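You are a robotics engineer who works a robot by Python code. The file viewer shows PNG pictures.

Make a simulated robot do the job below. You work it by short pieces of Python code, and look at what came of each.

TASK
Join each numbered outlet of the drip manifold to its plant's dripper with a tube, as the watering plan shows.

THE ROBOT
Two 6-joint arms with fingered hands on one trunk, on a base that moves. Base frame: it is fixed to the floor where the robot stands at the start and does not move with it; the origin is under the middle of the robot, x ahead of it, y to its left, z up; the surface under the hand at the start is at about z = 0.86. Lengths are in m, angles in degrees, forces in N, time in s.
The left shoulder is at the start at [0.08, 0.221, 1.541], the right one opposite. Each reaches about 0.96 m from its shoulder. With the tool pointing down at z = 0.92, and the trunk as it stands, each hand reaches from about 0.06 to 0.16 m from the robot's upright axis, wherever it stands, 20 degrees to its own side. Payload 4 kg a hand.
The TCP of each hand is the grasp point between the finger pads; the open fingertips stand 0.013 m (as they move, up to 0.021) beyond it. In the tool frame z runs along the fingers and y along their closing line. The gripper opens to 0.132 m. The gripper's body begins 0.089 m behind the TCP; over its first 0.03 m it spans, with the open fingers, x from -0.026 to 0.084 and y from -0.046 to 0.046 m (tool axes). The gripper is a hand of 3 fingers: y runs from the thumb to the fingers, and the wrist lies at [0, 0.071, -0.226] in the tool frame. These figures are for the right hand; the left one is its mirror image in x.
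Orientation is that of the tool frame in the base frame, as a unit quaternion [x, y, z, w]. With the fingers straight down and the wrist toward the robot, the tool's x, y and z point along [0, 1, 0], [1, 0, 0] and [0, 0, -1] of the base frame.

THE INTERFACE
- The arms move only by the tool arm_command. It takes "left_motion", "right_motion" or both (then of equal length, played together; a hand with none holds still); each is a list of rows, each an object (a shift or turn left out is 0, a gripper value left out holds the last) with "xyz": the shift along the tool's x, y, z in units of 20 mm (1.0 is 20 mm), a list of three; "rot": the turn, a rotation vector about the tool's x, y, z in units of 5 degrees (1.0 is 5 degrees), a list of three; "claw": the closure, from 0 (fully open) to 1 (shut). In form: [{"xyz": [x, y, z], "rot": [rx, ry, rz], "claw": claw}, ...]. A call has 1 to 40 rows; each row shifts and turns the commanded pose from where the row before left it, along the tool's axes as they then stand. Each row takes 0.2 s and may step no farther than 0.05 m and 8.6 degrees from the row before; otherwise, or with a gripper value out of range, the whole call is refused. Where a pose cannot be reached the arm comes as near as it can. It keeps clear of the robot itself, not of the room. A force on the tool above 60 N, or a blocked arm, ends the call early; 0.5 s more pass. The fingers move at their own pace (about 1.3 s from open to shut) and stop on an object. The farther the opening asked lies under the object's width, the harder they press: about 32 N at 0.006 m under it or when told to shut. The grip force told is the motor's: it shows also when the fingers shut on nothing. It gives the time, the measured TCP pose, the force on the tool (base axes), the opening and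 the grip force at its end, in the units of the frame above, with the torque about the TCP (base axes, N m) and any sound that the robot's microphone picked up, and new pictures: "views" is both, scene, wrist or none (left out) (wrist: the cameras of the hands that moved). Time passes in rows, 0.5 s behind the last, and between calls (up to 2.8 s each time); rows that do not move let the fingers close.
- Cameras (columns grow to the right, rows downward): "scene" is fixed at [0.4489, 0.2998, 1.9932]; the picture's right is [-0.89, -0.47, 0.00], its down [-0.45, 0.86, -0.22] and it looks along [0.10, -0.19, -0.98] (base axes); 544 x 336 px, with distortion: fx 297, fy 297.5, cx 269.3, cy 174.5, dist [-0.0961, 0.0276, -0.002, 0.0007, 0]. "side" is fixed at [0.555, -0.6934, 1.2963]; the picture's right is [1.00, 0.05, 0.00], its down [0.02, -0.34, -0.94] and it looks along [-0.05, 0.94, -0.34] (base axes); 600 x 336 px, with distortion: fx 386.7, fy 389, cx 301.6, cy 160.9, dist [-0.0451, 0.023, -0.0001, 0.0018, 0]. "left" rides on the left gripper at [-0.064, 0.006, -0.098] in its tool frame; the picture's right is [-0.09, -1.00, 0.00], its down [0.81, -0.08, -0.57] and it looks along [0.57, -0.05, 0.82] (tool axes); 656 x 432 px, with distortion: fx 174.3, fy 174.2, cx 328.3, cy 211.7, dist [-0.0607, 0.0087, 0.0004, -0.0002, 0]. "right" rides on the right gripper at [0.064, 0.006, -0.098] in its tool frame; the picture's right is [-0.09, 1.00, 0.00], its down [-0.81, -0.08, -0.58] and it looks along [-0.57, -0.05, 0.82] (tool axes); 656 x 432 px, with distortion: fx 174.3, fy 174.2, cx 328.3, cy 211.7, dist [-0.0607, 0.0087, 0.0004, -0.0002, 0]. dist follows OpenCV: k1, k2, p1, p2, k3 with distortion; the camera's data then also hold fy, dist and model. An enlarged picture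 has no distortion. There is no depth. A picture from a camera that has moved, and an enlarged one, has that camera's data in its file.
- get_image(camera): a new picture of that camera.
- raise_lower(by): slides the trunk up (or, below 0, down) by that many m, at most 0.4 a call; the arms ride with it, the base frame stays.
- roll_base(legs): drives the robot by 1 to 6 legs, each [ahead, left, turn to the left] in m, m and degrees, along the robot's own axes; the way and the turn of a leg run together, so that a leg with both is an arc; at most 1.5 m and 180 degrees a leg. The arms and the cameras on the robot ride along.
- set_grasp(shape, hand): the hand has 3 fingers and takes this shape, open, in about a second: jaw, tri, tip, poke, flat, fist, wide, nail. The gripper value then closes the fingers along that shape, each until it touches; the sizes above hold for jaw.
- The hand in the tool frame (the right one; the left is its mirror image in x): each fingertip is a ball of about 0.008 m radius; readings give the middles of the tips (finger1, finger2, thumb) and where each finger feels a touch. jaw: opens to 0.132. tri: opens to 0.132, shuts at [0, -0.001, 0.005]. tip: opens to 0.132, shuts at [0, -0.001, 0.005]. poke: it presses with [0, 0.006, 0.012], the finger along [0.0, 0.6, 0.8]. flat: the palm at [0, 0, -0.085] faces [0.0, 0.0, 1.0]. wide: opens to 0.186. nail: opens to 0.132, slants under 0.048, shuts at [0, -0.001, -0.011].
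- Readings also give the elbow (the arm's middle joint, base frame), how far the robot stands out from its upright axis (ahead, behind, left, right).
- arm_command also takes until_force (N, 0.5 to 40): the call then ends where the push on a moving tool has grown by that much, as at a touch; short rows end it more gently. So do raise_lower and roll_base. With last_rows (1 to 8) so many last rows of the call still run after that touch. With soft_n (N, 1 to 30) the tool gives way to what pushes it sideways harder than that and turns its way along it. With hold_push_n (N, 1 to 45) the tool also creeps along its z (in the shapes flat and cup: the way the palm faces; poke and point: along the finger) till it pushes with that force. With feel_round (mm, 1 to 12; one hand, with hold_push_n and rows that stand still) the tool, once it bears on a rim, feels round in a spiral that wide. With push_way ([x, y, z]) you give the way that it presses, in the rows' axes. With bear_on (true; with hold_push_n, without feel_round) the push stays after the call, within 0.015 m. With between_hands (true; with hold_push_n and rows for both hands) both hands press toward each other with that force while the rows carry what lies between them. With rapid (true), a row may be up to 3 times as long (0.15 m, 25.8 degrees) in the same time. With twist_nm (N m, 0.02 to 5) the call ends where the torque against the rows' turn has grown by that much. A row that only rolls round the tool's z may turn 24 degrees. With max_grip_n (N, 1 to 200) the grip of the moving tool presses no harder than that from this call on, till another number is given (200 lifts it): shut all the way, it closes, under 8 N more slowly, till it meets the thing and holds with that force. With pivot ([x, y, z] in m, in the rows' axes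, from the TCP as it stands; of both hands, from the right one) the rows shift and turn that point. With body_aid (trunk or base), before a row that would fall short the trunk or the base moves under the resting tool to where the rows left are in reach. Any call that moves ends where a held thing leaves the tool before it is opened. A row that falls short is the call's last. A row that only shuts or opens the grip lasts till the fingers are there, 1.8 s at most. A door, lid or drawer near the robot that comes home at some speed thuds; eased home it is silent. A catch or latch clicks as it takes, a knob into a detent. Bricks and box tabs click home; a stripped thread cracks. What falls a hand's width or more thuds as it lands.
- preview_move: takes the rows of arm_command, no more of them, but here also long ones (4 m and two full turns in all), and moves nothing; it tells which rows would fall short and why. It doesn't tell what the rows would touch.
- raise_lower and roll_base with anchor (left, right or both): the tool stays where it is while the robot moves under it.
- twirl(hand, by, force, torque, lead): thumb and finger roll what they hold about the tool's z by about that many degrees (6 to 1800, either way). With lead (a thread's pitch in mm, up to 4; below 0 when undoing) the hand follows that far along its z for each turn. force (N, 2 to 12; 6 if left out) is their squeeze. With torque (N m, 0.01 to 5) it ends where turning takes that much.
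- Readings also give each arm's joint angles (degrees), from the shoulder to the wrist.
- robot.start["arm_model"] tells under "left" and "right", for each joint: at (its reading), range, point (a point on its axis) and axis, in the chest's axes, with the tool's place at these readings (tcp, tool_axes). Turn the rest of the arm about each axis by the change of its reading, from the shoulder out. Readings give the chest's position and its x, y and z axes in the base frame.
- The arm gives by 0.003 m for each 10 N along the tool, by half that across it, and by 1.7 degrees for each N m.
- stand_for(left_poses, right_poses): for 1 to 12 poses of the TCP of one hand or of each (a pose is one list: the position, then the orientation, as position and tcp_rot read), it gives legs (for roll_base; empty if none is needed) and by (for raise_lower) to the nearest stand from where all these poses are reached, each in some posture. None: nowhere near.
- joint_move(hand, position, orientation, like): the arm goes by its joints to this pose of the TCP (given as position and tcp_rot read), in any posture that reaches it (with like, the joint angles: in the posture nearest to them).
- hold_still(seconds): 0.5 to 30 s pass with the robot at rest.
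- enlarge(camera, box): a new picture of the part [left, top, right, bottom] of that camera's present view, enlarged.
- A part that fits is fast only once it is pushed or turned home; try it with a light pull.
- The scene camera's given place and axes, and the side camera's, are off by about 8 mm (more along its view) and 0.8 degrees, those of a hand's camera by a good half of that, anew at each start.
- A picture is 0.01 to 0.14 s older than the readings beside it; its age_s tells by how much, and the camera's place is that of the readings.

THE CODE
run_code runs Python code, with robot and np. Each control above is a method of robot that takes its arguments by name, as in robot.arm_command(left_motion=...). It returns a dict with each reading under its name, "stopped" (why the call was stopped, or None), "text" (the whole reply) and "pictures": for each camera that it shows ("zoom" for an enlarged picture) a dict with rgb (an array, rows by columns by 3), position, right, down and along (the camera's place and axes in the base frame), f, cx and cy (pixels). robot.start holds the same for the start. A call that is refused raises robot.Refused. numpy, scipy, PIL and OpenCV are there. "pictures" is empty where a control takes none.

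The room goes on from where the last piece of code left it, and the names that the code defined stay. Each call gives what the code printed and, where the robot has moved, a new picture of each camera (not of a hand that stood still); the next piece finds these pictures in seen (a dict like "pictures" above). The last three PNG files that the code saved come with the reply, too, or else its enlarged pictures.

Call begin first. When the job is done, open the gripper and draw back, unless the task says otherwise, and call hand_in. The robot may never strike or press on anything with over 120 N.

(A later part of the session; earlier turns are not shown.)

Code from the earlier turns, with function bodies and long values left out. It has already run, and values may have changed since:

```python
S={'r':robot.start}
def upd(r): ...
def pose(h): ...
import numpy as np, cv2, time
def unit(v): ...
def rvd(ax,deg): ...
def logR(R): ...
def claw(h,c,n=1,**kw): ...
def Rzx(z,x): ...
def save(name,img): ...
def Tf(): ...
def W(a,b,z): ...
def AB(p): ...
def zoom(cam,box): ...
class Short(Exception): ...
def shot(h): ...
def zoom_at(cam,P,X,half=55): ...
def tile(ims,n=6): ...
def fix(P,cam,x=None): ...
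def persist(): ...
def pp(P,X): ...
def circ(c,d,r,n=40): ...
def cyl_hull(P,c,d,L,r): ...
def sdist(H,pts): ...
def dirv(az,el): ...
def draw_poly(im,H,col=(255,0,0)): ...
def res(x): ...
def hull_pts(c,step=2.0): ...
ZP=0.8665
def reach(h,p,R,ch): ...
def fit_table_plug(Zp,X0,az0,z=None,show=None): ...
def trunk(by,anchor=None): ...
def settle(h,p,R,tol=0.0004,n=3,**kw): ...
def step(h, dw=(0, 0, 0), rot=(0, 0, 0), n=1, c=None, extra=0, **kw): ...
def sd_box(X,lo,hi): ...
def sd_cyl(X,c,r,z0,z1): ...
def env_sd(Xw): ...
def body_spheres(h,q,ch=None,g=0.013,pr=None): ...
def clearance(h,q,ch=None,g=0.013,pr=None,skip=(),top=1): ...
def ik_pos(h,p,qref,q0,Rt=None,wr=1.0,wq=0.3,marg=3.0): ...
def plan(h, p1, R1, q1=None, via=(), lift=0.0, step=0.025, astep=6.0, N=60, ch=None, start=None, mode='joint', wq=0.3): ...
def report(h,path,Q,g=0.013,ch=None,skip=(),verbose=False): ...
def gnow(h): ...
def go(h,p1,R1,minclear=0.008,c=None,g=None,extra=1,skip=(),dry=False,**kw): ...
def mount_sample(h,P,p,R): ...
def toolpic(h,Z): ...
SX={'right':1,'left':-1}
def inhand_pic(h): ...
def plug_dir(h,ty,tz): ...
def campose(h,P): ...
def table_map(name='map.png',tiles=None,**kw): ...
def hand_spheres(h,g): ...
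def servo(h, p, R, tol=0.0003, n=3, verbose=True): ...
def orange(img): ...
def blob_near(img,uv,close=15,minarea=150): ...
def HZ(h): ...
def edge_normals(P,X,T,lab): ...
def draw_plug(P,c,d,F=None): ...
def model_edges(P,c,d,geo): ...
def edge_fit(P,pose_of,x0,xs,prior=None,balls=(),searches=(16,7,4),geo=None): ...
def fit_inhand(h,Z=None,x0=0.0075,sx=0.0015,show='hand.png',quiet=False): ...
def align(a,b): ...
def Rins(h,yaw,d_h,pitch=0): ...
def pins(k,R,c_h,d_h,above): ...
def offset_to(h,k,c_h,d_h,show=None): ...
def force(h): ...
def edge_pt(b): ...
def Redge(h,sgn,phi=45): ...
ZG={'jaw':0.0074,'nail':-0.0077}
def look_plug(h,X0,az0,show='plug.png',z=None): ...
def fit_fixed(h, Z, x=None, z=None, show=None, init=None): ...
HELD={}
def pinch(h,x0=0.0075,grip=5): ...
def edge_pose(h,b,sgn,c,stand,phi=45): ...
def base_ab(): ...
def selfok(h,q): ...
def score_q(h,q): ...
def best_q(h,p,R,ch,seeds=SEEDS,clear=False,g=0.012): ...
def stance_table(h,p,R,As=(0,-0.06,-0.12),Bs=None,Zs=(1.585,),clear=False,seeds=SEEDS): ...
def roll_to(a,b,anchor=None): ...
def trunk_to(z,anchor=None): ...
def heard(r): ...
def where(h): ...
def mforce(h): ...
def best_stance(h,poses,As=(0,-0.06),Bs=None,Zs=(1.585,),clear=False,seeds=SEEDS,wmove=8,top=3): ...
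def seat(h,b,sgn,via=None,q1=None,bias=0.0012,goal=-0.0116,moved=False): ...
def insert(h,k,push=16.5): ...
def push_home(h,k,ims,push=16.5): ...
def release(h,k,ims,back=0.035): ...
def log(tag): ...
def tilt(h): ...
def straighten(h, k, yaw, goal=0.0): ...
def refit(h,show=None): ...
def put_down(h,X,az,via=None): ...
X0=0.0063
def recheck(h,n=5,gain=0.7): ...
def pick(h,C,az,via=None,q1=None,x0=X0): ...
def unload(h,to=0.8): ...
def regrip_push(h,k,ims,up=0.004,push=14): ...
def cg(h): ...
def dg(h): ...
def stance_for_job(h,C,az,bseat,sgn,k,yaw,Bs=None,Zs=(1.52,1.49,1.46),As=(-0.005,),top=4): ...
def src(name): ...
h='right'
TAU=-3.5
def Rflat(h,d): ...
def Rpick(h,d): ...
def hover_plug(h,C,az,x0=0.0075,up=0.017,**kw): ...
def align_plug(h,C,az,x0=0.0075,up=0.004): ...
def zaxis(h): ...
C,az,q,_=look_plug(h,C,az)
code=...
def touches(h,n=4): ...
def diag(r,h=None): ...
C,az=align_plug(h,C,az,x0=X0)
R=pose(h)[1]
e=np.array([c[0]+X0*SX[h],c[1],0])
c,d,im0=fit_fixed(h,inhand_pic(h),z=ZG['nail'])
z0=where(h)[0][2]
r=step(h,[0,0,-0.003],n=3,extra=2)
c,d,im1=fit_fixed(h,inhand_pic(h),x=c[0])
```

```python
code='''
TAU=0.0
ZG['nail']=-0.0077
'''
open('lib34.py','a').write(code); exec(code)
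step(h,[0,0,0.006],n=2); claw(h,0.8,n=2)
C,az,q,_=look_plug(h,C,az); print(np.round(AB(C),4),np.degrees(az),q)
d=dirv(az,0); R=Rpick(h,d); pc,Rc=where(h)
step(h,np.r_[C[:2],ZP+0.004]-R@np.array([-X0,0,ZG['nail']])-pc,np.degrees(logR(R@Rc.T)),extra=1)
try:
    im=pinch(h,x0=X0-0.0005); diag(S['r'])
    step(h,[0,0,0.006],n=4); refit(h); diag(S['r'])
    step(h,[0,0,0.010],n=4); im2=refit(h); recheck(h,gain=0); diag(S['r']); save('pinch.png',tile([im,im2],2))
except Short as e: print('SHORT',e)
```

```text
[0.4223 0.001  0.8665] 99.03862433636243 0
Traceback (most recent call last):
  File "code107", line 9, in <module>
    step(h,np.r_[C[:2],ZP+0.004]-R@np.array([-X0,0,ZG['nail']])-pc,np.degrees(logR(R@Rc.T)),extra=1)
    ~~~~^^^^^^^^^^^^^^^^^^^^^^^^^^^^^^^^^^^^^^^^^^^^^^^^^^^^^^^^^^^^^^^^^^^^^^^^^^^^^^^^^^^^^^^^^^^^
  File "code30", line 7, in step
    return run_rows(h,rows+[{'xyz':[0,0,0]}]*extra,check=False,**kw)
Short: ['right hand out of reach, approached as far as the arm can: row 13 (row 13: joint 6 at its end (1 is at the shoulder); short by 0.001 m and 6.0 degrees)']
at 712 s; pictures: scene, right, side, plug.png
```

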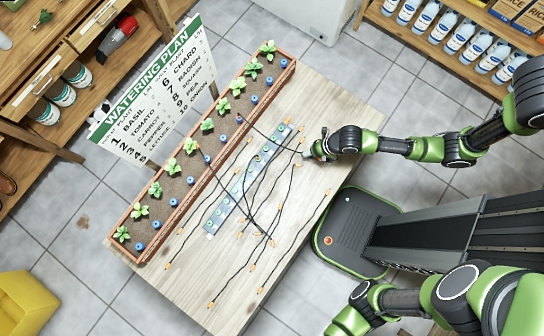

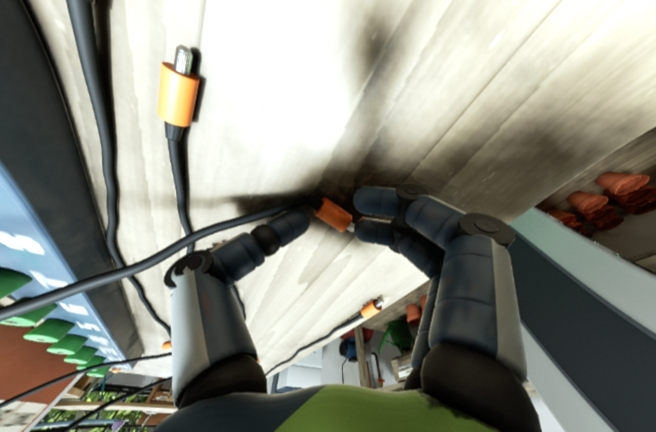

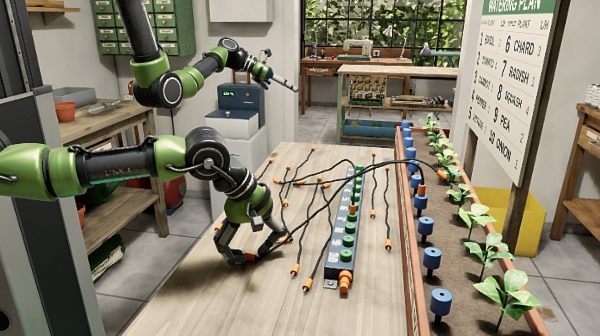

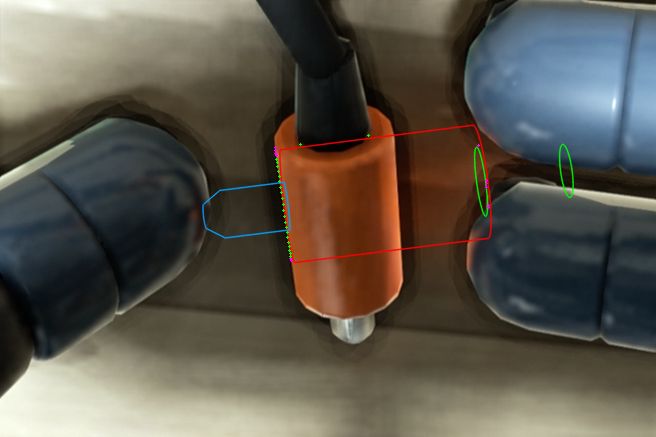

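```python
code='''
def look_plug(h,X0,az0,show='plug.png',z=None,need=0):
    z=ZP if z is None else z
    P=shot(h); pc,Rc=campose(h,P); Zp=fix(zoom_at(h,fix(P,h),X0,55),h); po=lambda x:(np.r_[x[:2],z],dirv(x[2],0))
    cands=[]
    try:
        C,az,e,im=fit_table_plug(Zp,X0,az0,z,None); cands.append((C,az,(8,5,3)))
        if abs((az-az0+np.pi)%(2*np.pi)-np.pi)>0.35: cands+=[(C,az0,(25,12,6,3))]
    except Exception as ex: pass
    cands.append((np.array(X0),az0,(25,12,6,3))); best=None
    for C,az,se in cands:
        F=edge_fit(Zp,po,np.r_[C[:2],az],[1e-3,1e-3,.03],searches=se)
        if F is not None and (best is None or sum(F['n'])>sum(best['n'])): best=F
        if best is not None and sum(best['n'])>=75: break
    F=best; q=0; C,az=cands[0][:2]
    if F is not None and sum(F['n'])>40: C=np.r_[F['x'][:2],z]; az=F['x'][2]; q=sum(F['n'])
    if show: save(show,draw_plug(Zp,C,dirv(az,0),F))
    if q<need: raise Short('plug not seen well (q=%d)'%q)
    return C,az,q,(pc,Rc)
'''
open('lib34.py','a').write(code); exec(code)
step(h,[0,0,0.004],n=1)
R=Rpick(h,dirv(np.radians(180),0))
step(h,[0,0,0.012],np.degrees(logR(R@pose(h)[1].T))*0.5,extra=0)
step(h,[0,0,0.006],np.degrees(logR(R@pose(h)[1].T)),extra=2)
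C,az,q,_=look_plug(h,W(.42,.005,ZP),np.radians(175)); print(np.round(AB(C),4),np.degrees(az),q)
```

```text
[ 0.4232 -0.001   0.8665] 161.76073611415922 90
at 716 s; pictures: scene, right, side, plug.png
```

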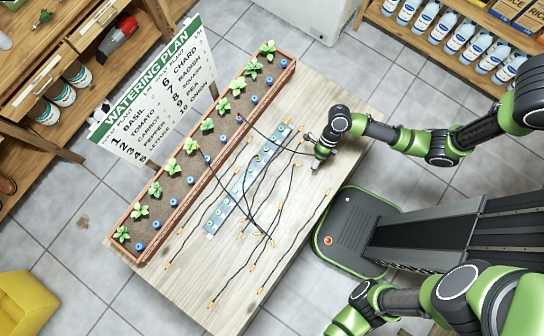

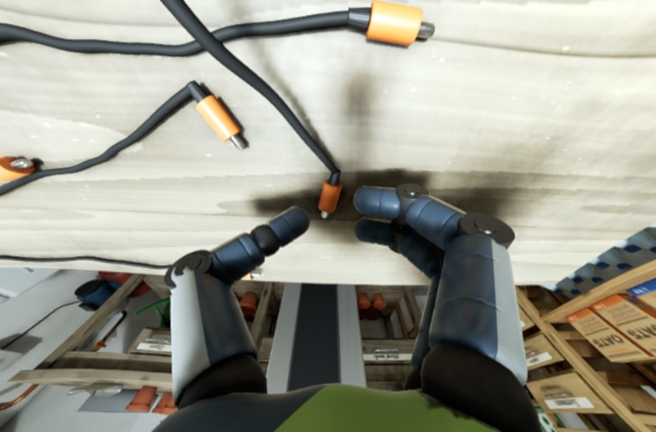

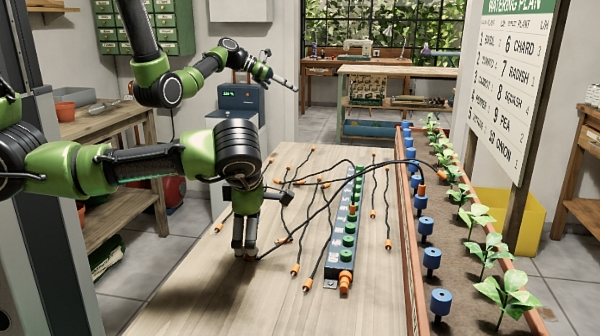

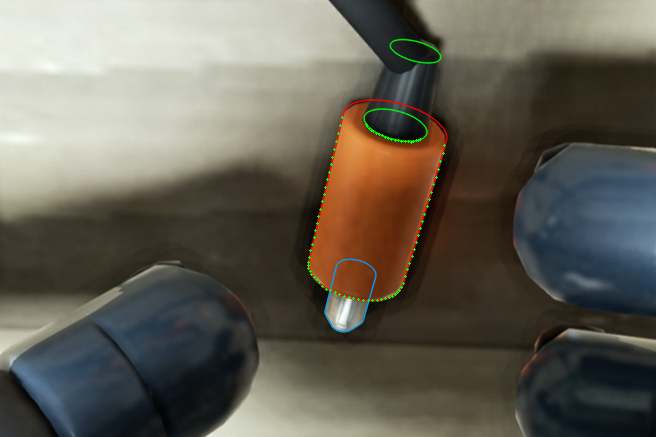

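```python
code='''
def pick(h,C,az,via=None,q1=None,x0=0.0060,hover=True):
    if hover: hover_plug(h,C,az,x0=x0,via=[np.r_[C[:2],0.895]] if via is None else via,minclear=0.004,q1=q1)
    C,az=align_plug(h,C,az,x0=x0); im=pinch(h,x0=x0); save('pinch.png',im)
    step(h,[0,0,0.005],n=3); diag(S['r'],h); t=S['r'].get(h+'_touch')
    if not t or any(x is None for x in t) or np.mean([x[2] for x in t])>-0.008: raise Short('weak pinch')
    step(h,[0,0,0.011],n=5); im2=refit(h); save('pinch.png',tile([im,im2],2))
'''
open('lib34.py','a').write(code); exec(code)
try:
    pick(h,C,az,via=[]); recheck(h,gain=0); diag(S['r'])
except Short as e: print('SHORT',e)
```

```text
rows 4 start (0.0266, 'table', 'tip') min (0.0168, 'table', 'tip') at 4 end (0.0168, 'table', 'tip') margin 31 q [-12  -8 102  35 -75 117]
  plug [ 0.4231 -0.0006  0.8665] az 161.9 q 87 corr [ -0.6   0.7 -11.4] [ 0. -0. -0.]
  plug [ 0.4236 -0.0023  0.8665] az 161.9 q 90 corr [ 0.5 -0.1 -1.3] [ 0.1 -0.  -0. ]
  in hand: c [-6.   -0.11 -7.7 ] tilt y,z [-0.1  0.6] z at f1,th,f2 [-7.9 -7.8 -7.6] [27, 40, 21] rms 0.53
  pinch gap 0.0066 [[0.012, 0.0043, -0.0091], [-0.0106, 0.0059, -0.0086], [-0.0019, -0.0069, -0.0076]]
  in hand: c [-6.64 -0.12 -7.7 ] tilt y,z [-5.4 -0.1] z at f1,th,f2 [-7.7 -7.7 -7.7] [25, 11, 21] rms 0.64
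   F [-0.6  0.4  3.4] grip 11.2 gap 0.0059 tips [[11.6, 11.1, -11.2], [-11.5, 12.7, -10.0], [0.3, -11.5, -13.0]] [[11.3, 4.4, -8.7], [-11.0, 6.4, -8.7], [-0.9, -4.6, -10.7]]
  in hand: y 0.5 tilt y,z [-5.7 -0.3] z at f1,th,f2 [-7.3 -7.4 -7.5] [25, 9, 17]
  touch z [ -9.1  -8.8 -10. ] -> axis -7.3, camera -7.4, x -6.6
   F [ 0.3 -0.4  0.3] grip 11.1 gap 0.0059 tips [[11.6, 11.1, -11.2], [-11.5, 12.7, -10.0], [0.3, -11.5, -13.0]] [[11.3, 5.9, -8.2], [-10.7, 6.1, -8.6], [-0.6, -5.2, -9.5]]
at 728 s; pictures: scene, right, side, plug.png, pinch.png
```

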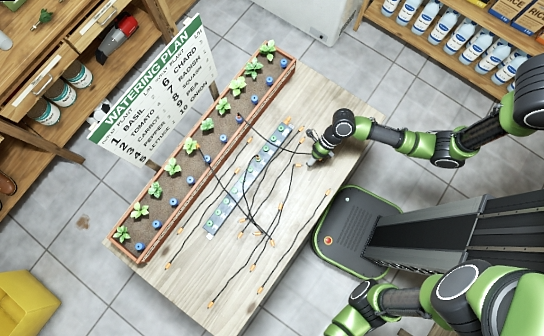

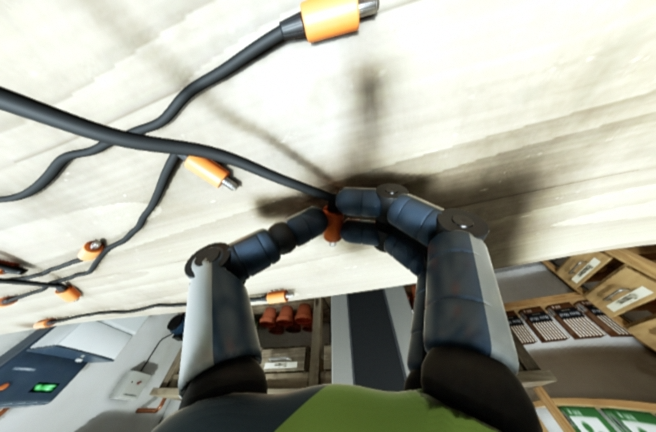

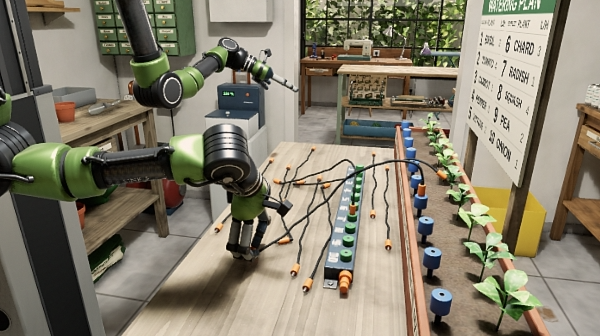

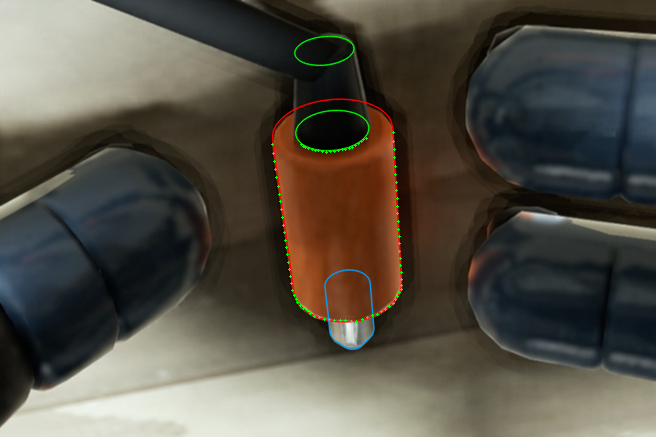

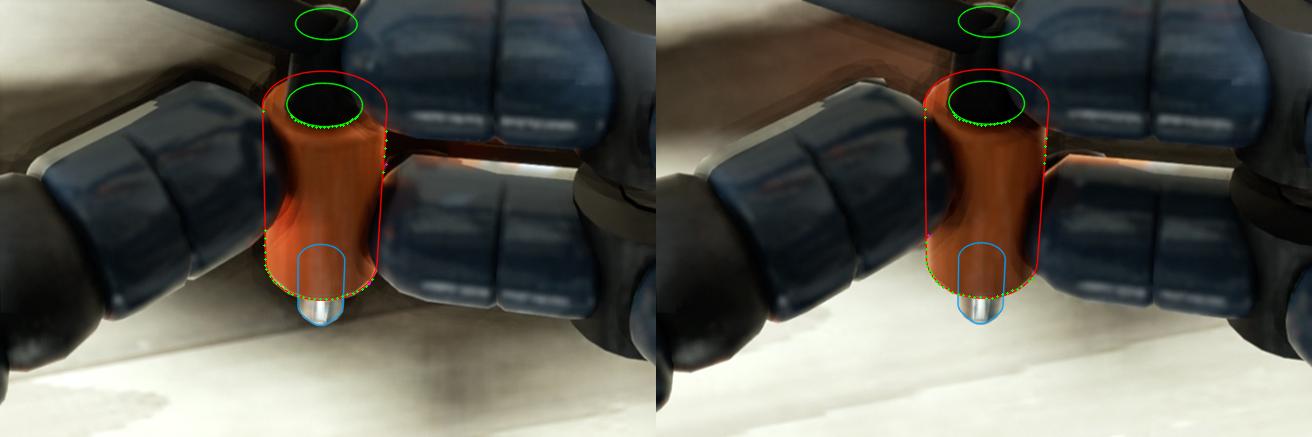

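```python
code='''
def seat_pose(h,b,stand,phi=15,tz=3.5,inset=0.0008):
    c,d=HELD[h] if h in HELD else (cg(h),dg(h)); A,B=Tf()
    R=Redge(h,SX[h],phi)@rvd([0,1,0],-tz*SX[h]); R=R@align(unit([d[0],d[1],0]),[np.sign(d[0]),0,0])
    c0=c-d*c[0]/d[0]
    return edge_pt(b)+A*inset+[0,0,0.0064+stand]-R@c0,R
'''
open('lib34.py','a').write(code); exec(code)
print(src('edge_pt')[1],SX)
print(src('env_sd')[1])
pe,Re=seat_pose(h,0.0676,0.008); print(np.round(AB(pe),4),np.round(Re,2))
path,Q=go(h,pe,Re,via=[W(.44,.012,.90),W(.52,.06,.915)],step=0.010,astep=3.5,N=90,dry=True)
```

```text
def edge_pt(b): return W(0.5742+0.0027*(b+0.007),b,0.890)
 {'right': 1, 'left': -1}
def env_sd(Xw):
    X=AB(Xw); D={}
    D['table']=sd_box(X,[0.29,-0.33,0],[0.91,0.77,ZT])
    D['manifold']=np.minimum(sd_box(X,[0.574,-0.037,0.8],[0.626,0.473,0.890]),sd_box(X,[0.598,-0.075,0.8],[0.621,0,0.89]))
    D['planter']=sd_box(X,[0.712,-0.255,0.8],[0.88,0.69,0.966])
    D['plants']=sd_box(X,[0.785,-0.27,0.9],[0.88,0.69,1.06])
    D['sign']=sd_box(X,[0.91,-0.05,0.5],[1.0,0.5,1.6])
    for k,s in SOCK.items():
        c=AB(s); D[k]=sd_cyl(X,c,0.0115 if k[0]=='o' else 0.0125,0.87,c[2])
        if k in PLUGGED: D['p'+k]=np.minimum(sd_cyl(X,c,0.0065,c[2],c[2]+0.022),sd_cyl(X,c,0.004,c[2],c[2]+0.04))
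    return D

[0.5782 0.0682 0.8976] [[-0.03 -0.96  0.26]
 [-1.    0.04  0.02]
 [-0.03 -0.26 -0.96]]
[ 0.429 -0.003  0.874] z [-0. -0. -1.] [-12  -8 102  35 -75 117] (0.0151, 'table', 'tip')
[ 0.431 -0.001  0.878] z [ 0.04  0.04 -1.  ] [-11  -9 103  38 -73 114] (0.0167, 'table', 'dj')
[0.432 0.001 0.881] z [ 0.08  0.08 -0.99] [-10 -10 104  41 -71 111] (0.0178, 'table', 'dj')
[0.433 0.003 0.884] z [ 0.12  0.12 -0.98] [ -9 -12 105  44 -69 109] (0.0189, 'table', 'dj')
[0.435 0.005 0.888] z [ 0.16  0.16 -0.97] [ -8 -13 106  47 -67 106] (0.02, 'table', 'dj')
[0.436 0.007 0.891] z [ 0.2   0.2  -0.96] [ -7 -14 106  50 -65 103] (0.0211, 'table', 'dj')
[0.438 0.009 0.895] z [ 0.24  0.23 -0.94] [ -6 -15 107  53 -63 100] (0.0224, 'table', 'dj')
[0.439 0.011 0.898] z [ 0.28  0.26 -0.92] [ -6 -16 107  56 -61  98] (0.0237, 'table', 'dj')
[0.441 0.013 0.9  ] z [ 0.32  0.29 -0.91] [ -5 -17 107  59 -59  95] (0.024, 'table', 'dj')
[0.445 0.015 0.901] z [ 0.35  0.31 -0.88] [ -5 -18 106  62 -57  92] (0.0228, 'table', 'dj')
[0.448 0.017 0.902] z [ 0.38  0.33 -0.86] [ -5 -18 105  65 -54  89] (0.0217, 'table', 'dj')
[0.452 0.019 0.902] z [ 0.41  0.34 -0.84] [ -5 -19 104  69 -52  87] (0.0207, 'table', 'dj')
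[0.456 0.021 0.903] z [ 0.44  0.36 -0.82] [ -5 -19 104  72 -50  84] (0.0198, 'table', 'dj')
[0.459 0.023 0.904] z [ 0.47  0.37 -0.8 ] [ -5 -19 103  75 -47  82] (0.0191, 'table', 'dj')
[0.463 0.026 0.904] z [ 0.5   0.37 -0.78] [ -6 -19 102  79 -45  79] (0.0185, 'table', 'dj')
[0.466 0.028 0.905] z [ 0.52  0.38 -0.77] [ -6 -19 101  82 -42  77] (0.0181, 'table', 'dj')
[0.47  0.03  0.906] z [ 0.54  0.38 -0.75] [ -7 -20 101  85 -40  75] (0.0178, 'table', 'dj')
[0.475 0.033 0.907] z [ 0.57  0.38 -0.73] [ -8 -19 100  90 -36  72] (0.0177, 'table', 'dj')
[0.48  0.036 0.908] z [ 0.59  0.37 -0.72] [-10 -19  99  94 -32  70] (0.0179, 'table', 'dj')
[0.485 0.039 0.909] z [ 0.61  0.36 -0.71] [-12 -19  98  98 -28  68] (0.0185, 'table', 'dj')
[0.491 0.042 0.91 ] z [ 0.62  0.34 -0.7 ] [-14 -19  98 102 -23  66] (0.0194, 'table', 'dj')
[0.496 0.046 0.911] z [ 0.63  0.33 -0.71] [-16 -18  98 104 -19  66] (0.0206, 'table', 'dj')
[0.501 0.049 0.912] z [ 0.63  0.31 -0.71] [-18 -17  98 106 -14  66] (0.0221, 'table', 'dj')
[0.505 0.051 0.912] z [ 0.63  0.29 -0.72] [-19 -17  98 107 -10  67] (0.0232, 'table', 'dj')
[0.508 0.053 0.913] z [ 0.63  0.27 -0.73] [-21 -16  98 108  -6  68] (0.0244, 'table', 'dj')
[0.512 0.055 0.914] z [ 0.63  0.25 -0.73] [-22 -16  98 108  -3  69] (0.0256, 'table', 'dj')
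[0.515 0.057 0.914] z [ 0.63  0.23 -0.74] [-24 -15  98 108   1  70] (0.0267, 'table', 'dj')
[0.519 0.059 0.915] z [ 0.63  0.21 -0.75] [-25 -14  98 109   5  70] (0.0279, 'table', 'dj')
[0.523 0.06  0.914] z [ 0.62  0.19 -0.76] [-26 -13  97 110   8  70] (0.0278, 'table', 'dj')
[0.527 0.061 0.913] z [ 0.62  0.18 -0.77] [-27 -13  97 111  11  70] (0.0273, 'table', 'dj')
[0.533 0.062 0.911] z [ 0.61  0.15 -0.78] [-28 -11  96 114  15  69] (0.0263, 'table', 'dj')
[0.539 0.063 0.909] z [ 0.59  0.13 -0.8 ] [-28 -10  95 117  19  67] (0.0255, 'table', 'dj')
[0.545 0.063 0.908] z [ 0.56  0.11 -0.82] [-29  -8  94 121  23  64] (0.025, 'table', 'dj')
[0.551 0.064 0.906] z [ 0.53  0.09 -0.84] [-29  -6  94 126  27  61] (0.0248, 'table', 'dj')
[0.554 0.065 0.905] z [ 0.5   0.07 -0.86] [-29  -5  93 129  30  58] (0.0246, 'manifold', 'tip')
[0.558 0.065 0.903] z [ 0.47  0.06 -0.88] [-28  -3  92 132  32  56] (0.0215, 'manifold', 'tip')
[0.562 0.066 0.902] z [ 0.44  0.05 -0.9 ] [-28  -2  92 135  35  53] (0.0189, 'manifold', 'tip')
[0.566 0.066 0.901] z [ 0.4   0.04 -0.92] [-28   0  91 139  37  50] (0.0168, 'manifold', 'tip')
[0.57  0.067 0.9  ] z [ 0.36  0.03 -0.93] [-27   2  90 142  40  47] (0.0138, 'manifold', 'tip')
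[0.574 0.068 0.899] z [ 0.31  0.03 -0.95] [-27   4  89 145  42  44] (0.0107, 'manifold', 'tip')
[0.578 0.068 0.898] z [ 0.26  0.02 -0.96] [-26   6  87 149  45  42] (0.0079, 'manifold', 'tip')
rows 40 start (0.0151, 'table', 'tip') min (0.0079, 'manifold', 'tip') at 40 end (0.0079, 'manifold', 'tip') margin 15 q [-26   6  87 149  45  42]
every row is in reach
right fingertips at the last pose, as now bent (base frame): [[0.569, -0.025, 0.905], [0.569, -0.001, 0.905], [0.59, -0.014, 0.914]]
at 728 s; pictures: scene, side
```

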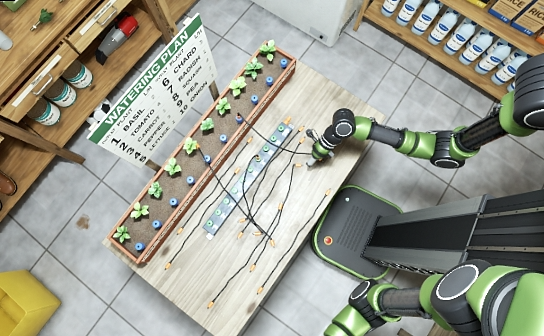

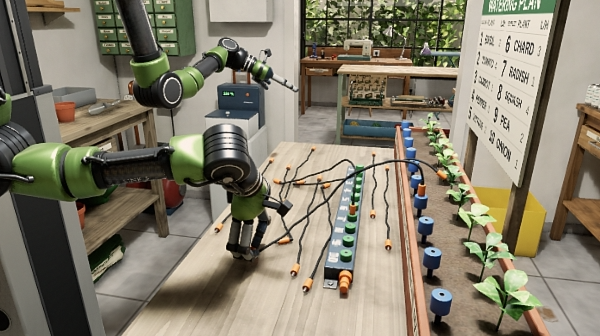

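```python
try:
    go(h,pe,Re,via=[W(.44,.012,.905),W(.53,.06,.925)],step=0.010,astep=3.5,N=90,minclear=0.004)
    im=refit(h); diag(S['r']); save('hand.png',im)
    pe,Re=seat_pose(h,0.0676,0.008); pc,Rc=where(h); print(np.round(AB(pe-pc)*1000,1),np.round(np.degrees(logR(Re@Rc.T)),1))
    save('a.png',zoom('side',[290,170,410,290])['rgb'])
except Short as e: print('SHORT',e)
```

```text
rows 41 start (0.0151, 'table', 'tip') min (0.0079, 'manifold', 'tip') at 41 end (0.0079, 'manifold', 'tip') margin 15 q [-26   6  87 149  45  42]
  in hand: y 0.5 tilt y,z [-5.7 -5. ] z at f1,th,f2 [-5.4 -6.5 -7.5] [28, 8, 17]
   F [ 0.3 -0.4  0.3] grip 10.5 gap 0.0053 tips [[11.9, 10.2, -11.7], [-11.5, 12.7, -10.0], [-0.4, -9.5, -13.1]] [[11.1, 5.0, -7.0], [-11.3, 6.4, -8.4], [-0.6, -4.8, -10.0]]
[-2.1 -0.2  1.1] [-0.2  0.4  0.6]
at 738 s; pictures: scene, right, side, hand.png, a.png
```

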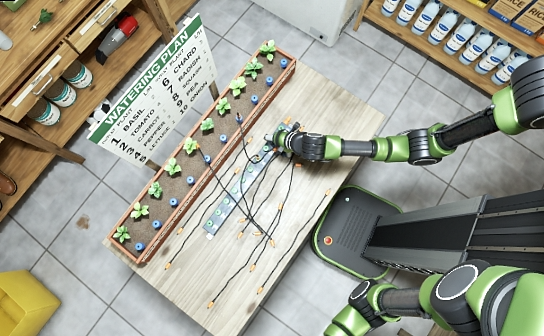

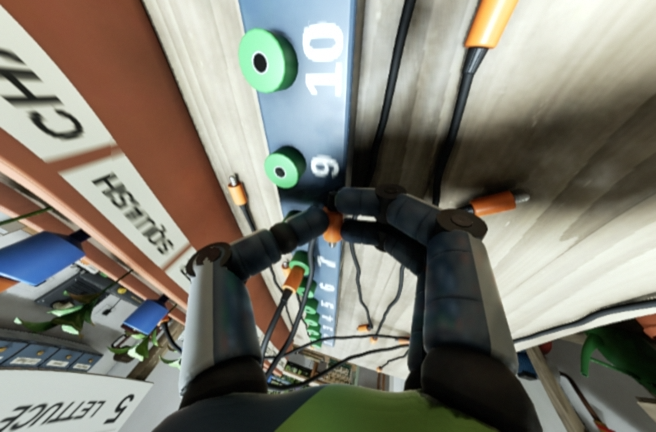

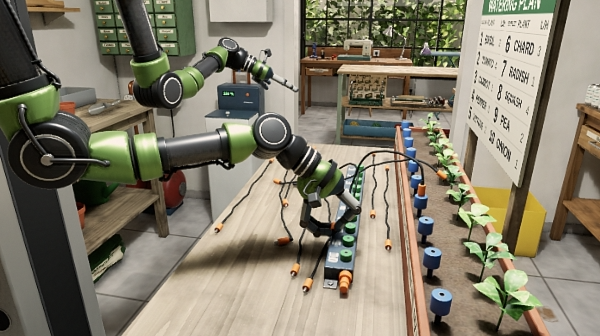

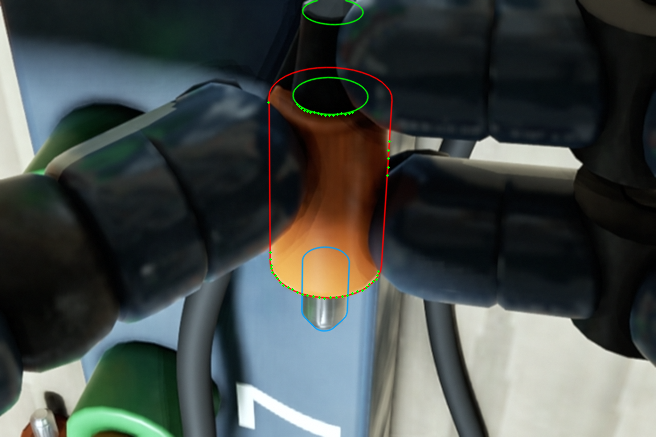

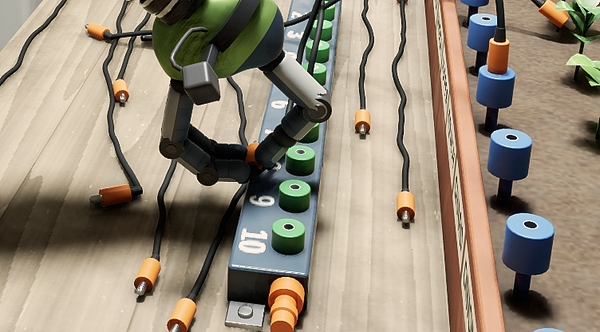

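```python
ims=[]
pe,Re=seat_pose(h,0.0676,0.003,tz=0); pc,Rc=where(h); step(h,pe-pc,np.degrees(logR(Re@Rc.T)),extra=1); ims.append(refit(h)); diag(S['r'])
for i in range(6):
    r=step(h,[0,0,-0.001],n=2,extra=2); diag(r); F=mforce(h)
    if F[2]>1.5: ims.append(refit(h))
    if F[2]>4: break
save('a.png',tile([i[:,100:500] for i in ims[-4:]],4))
```

```text
in hand: y 0.5 tilt y,z [-5.6 -5.1] z at f1,th,f2 [-5.3 -6.4 -7.5] [28, 7, 14]
   F [ 0.3 -0.4  0.3] grip 10.8 gap 0.0053 tips [[11.9, 10.2, -11.7], [-11.5, 12.7, -10.0], [-0.4, -9.5, -13.1]] [[10.9, 5.5, -7.1], [-10.7, 6.1, -8.9], [-0.7, -5.0, -10.3]]
   F [-0.   0.1 -0.1] grip 10.8 gap 0.0052 tips [[11.9, 10.2, -11.7], [-11.5, 12.7, -10.0], [-0.4, -9.5, -13.1]] [[10.6, 5.1, -6.6], [-11.3, 5.8, -8.7], [-1.3, -4.9, -9.9]]
   F [ 0.3 -0.1 -0.5] grip 11.0 gap 0.0052 tips [[11.9, 10.2, -11.7], [-11.5, 12.7, -10.0], [-0.4, -9.5, -13.1]] [[12.2, 5.5, -5.9], [-10.9, 6.2, -9.7], [-1.4, -3.7, -9.4]]
   F [ 0.1 -0.  -0.2] grip 11.1 gap 0.0052 tips [[11.9, 10.2, -11.7], [-11.5, 12.7, -10.0], [-0.4, -9.5, -13.1]] [[11.9, 4.9, -6.1], [-11.7, 5.2, -8.8], [-1.1, -3.5, -10.1]]
   F [0.4 0.3 1.3] grip 10.9 gap 0.0053 tips [[11.9, 10.2, -11.7], [-11.5, 12.7, -10.0], [-0.4, -9.5, -13.1]] [[12.0, 4.7, -6.3], [-10.9, 6.1, -10.0], [-1.1, -4.4, -10.5]]
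   F [-0.6  0.9  4. ] grip 11.7 gap 0.0054 tips [[11.9, 10.2, -11.7], [-11.5, 12.7, -10.0], [-0.4, -9.5, -13.1]] [[10.2, 4.6, -6.0], [-10.6, 5.7, -9.6], [-1.1, -5.2, -9.9]]
  in hand: y 0.5 tilt y,z [-5.2 -5.6] z at f1,th,f2 [-5.6 -6.8 -8. ] [28, 6, 15]
   F [-1.8  1.2  5.7] grip 11.0 gap 0.0055 tips [[11.9, 10.2, -11.7], [-11.5, 12.7, -10.0], [-0.4, -9.5, -13.1]] [[11.2, 5.6, -7.4], [-11.7, 5.6, -9.3], [-0.8, -5.3, -9.8]]
  in hand: y 0.6 tilt y,z [-5.1 -4.7] z at f1,th,f2 [-6.1 -7.1 -8.1] [28, 6, 10]
at 744 s; pictures: scene, right, side, a.png
```

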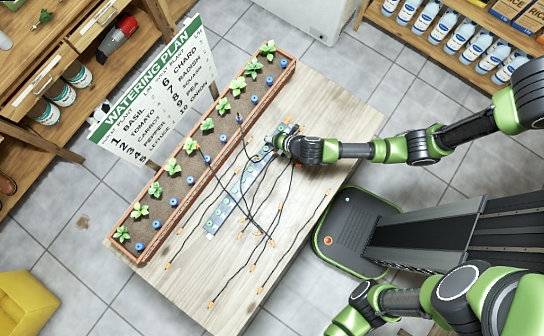

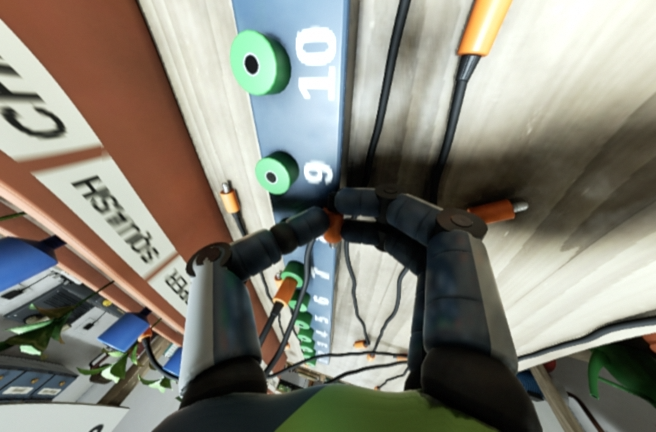

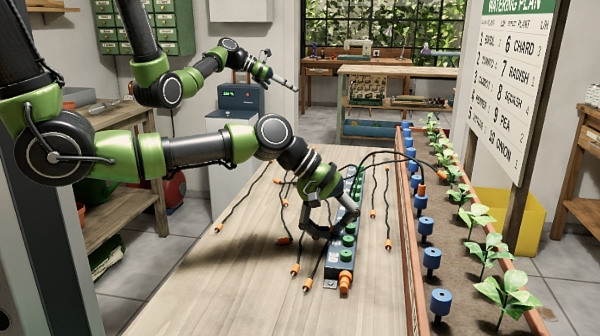

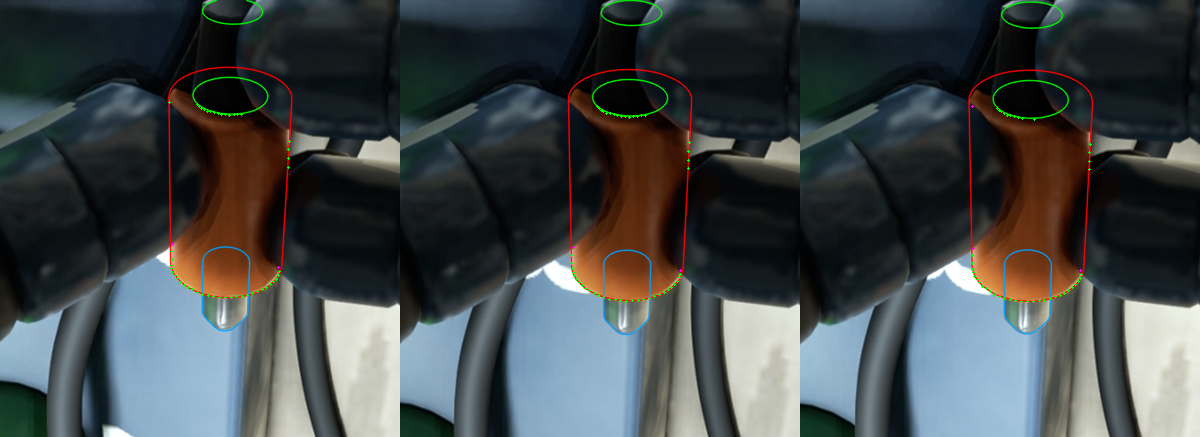

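```python
ims=[]
r=upd(robot.arm_command(**{h+'_motion':[{'claw':1.0}]*3},max_grip_n=2.0)); diag(r)
try:
  for i in range(8):
    r=step(h,[0,0,-0.001],n=2,extra=2); diag(r); F=mforce(h); ims.append(refit(h))
    if F[2]>14 or zaxis(h)<-0.0108: break
except Short as e: print('SHORT',e)
save('a.png',tile([i[:,100:500] for i in ims[-4:]],4))
```

```text
F [-1.5  0.6  5.1] grip 2.5 gap 0.0059 tips [[11.9, 10.2, -11.7], [-11.5, 12.7, -10.0], [-0.4, -10.7, -12.2]] [[9.7, 5.9, -7.8], [-10.8, 5.5, -8.6], [-1.1, -4.5, -9.5]]
   F [-1.7 -0.4  6.8] grip 1.9 gap 0.0064 tips [[12.1, 9.8, -11.7], [-12.6, 11.9, -10.5], [0.9, -11.8, -11.6]] [[10.9, 3.3, -7.9], [-11.1, 6.0, -8.7], [-1.1, -4.9, -9.5]]
  in hand: y -0.0 tilt y,z [-4.5 -1.4] z at f1,th,f2 [-6.6 -6.9 -7.2] [26, 9, 15]
   F [-1.3  0.1  7.2] grip 2.0 gap 0.0065 tips [[12.1, 9.8, -11.7], [-12.6, 11.9, -10.5], [0.9, -11.8, -11.6]] [[10.4, 4.4, -8.7], [-10.5, 5.8, -8.9], [-0.6, -6.7, -9.8]]
  in hand: y -0.1 tilt y,z [-4.4 -1.3] z at f1,th,f2 [-6.8 -7.  -7.3] [26, 9, 15]
   F [-2.4  0.2  8.7] grip 2.4 gap 0.0068 tips [[12.1, 9.8, -11.7], [-12.6, 11.9, -10.5], [0.9, -11.8, -11.6]] [[10.9, 4.1, -9.8], [-11.4, 6.4, -9.3], [-1.3, -5.4, -9.9]]
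  in hand: y -0.1 tilt y,z [-4.  -0.3] z at f1,th,f2 [-7.3 -7.4 -7.4] [26, 9, 15]
   F [-1.9  0.1  9.7] grip 2.2 gap 0.0069 tips [[12.1, 9.8, -11.7], [-12.6, 11.9, -10.5], [0.9, -11.8, -11.6]] [[11.8, 4.2, -10.5], [-10.6, 5.9, -9.5], [-1.9, -6.7, -11.3]]
  in hand: y -0.2 tilt y,z [-4.  -0.3] z at f1,th,f2 [-7.8 -7.8 -7.9] [26, 9, 15]
   F [-1.1 -0.8 10.3] grip 1.8 gap 0.007 tips [[12.1, 9.8, -11.7], [-12.6, 11.9, -10.5], [0.9, -11.8, -11.6]] [[11.7, 4.0, -9.8], [-10.7, 6.6, -10.0], [0.4, -6.4, -10.9]]
  in hand: y -0.3 tilt y,z [-4.  -0.4] z at f1,th,f2 [-7.7 -7.8 -7.9] [26, 9, 15]
   F [-1.3 -0.6 12.8] grip 2.3 gap 0.0071 tips [[12.1, 9.8, -11.7], [-12.6, 11.9, -10.5], [0.9, -11.8, -11.6]] [[10.9, 4.2, -9.8], [-10.7, 6.5, -9.8], [-0.7, -6.3, -10.5]]
  in hand: y -0.3 tilt y,z [-4.  -0.3] z at f1,th,f2 [-8.1 -8.2 -8.3] [27, 9, 15]
   F [-0.7 -1.6 13.7] grip 2.5 gap 0.0077 tips [[12.1, 9.8, -11.7], [-12.6, 11.9, -10.5], [0.2, -12.0, -13.0]] [[10.6, 3.6, -10.7], [-11.4, 6.5, -9.7], [-0.3, -7.0, -10.2]]
  in hand: y -0.4 tilt y,z [-4.  -0.3] z at f1,th,f2 [-8.5 -8.5 -8.6] [27, 10, 16]
   F [-0.2 -0.9 13.7] grip 2.1 gap 0.0075 tips [[12.1, 9.8, -11.7], [-12.6, 11.9, -10.5], [0.2, -12.0, -13.0]] [[11.3, 4.4, -9.3], [-10.9, 5.6, -11.0], [0.4, -6.2, -11.3]]
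  in hand: y -0.5 tilt y,z [-4.  -0.3] z at f1,th,f2 [-8.9 -9.  -9. ] [28, 12, 17]
at 753 s; pictures: scene, side, a.png
```

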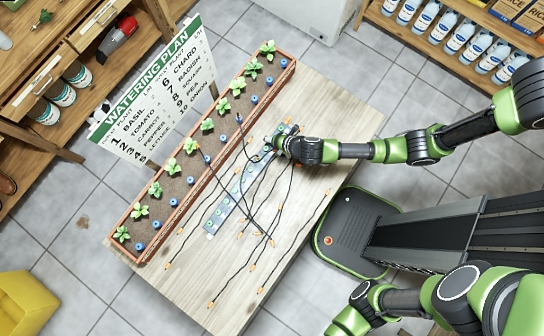

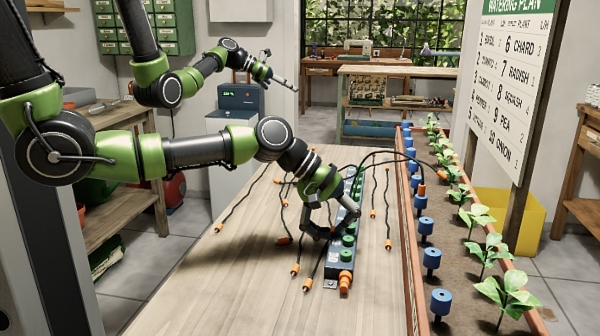

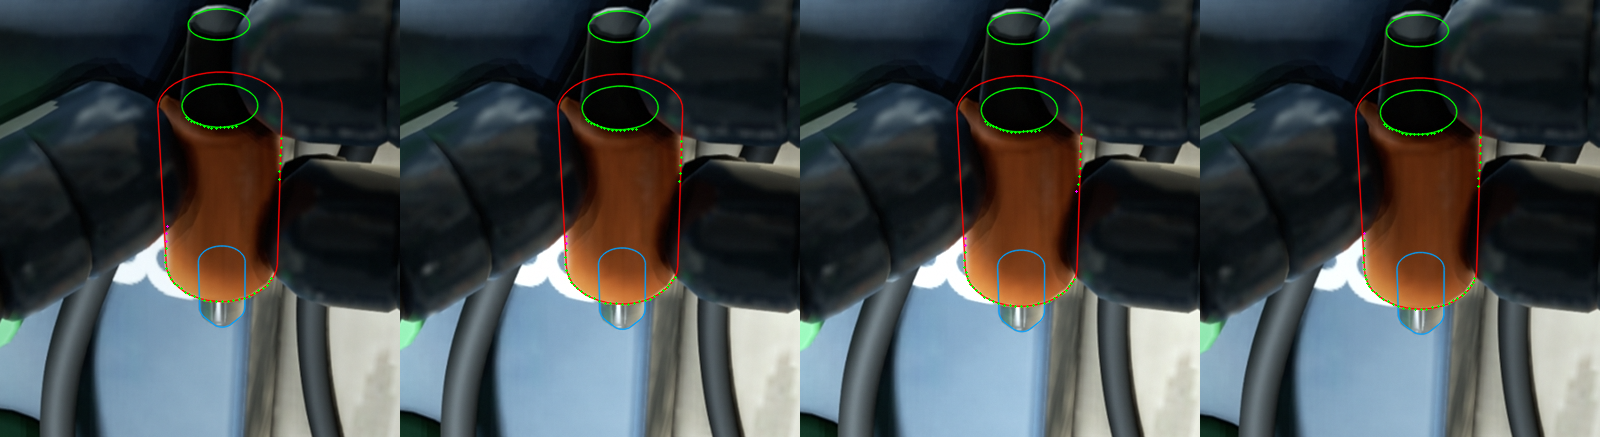

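```python
try:
  for i in range(5):
    r=step(h,[0,0,-0.001],n=2,extra=2); diag(r); F=mforce(h); ims.append(refit(h))
    if F[2]>18 or zaxis(h)<-0.0110: break
  r=upd(robot.arm_command(**{h+'_motion':[{'claw':1.0}]*4},max_grip_n=12)); diag(r)
  r=step(h,[0,0,0.016],n=8,extra=1); diag(r); ims.append(refit(h)); recheck(h,gain=0)
except Short as e: print('SHORT',e)
save('a.png',tile([i[:,100:500] for i in ims[-4:]],4))
```

```text
F [-1.3 -0.4 16.1] grip 2.0 gap 0.0078 tips [[12.1, 9.8, -11.7], [-12.6, 11.9, -10.5], [0.2, -12.0, -13.0]] [[13.3, 4.3, -9.4], [-11.1, 5.6, -9.8], [-0.8, -5.7, -11.7]]
  in hand: y -0.4 tilt y,z [-4.  -0.2] z at f1,th,f2 [-9.4 -9.4 -9.5] [28, 11, 17]
   F [-0.9 -0.  18.2] grip 1.9 gap 0.0083 tips [[12.1, 9.8, -11.7], [-12.6, 11.9, -10.5], [0.2, -12.0, -13.0]] [[13.6, 4.7, -9.2], [-10.2, 6.2, -9.4], [0.1, -6.6, -12.4]]
  in hand: y -0.4 tilt y,z [-4.  -0.2] z at f1,th,f2 [-9.6 -9.6 -9.7] [28, 12, 17]
   F [-0.3  0.4 17.2] grip 12.6 gap 0.0089 tips [[12.2, 9.9, -12.5], [-11.9, 10.7, -11.4], [0.6, -12.6, -13.8]] [[12.3, 4.6, -9.5], [-11.3, 5.9, -10.7], [0.6, -5.7, -11.4]]
   F [0.6 0.1 0.2] grip 11.9 gap 0.0065 tips [[11.7, 11.2, -10.6], [-12.0, 11.7, -9.8], [0.3, -10.2, -12.9]] [[10.8, 5.1, -9.0], [-10.8, 5.8, -10.4], [-1.1, -4.9, -11.3]]
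  in hand: y 0.5 tilt y,z [-4.4 -2.5] z at f1,th,f2 [-7.7 -8.2 -8.7] [27, 9, 15]
  touch z [ -8.9 -10.  -10.8] -> axis -8.6, camera -8.2, x -6.6
at 759 s; pictures: scene, right, side, a.png
```

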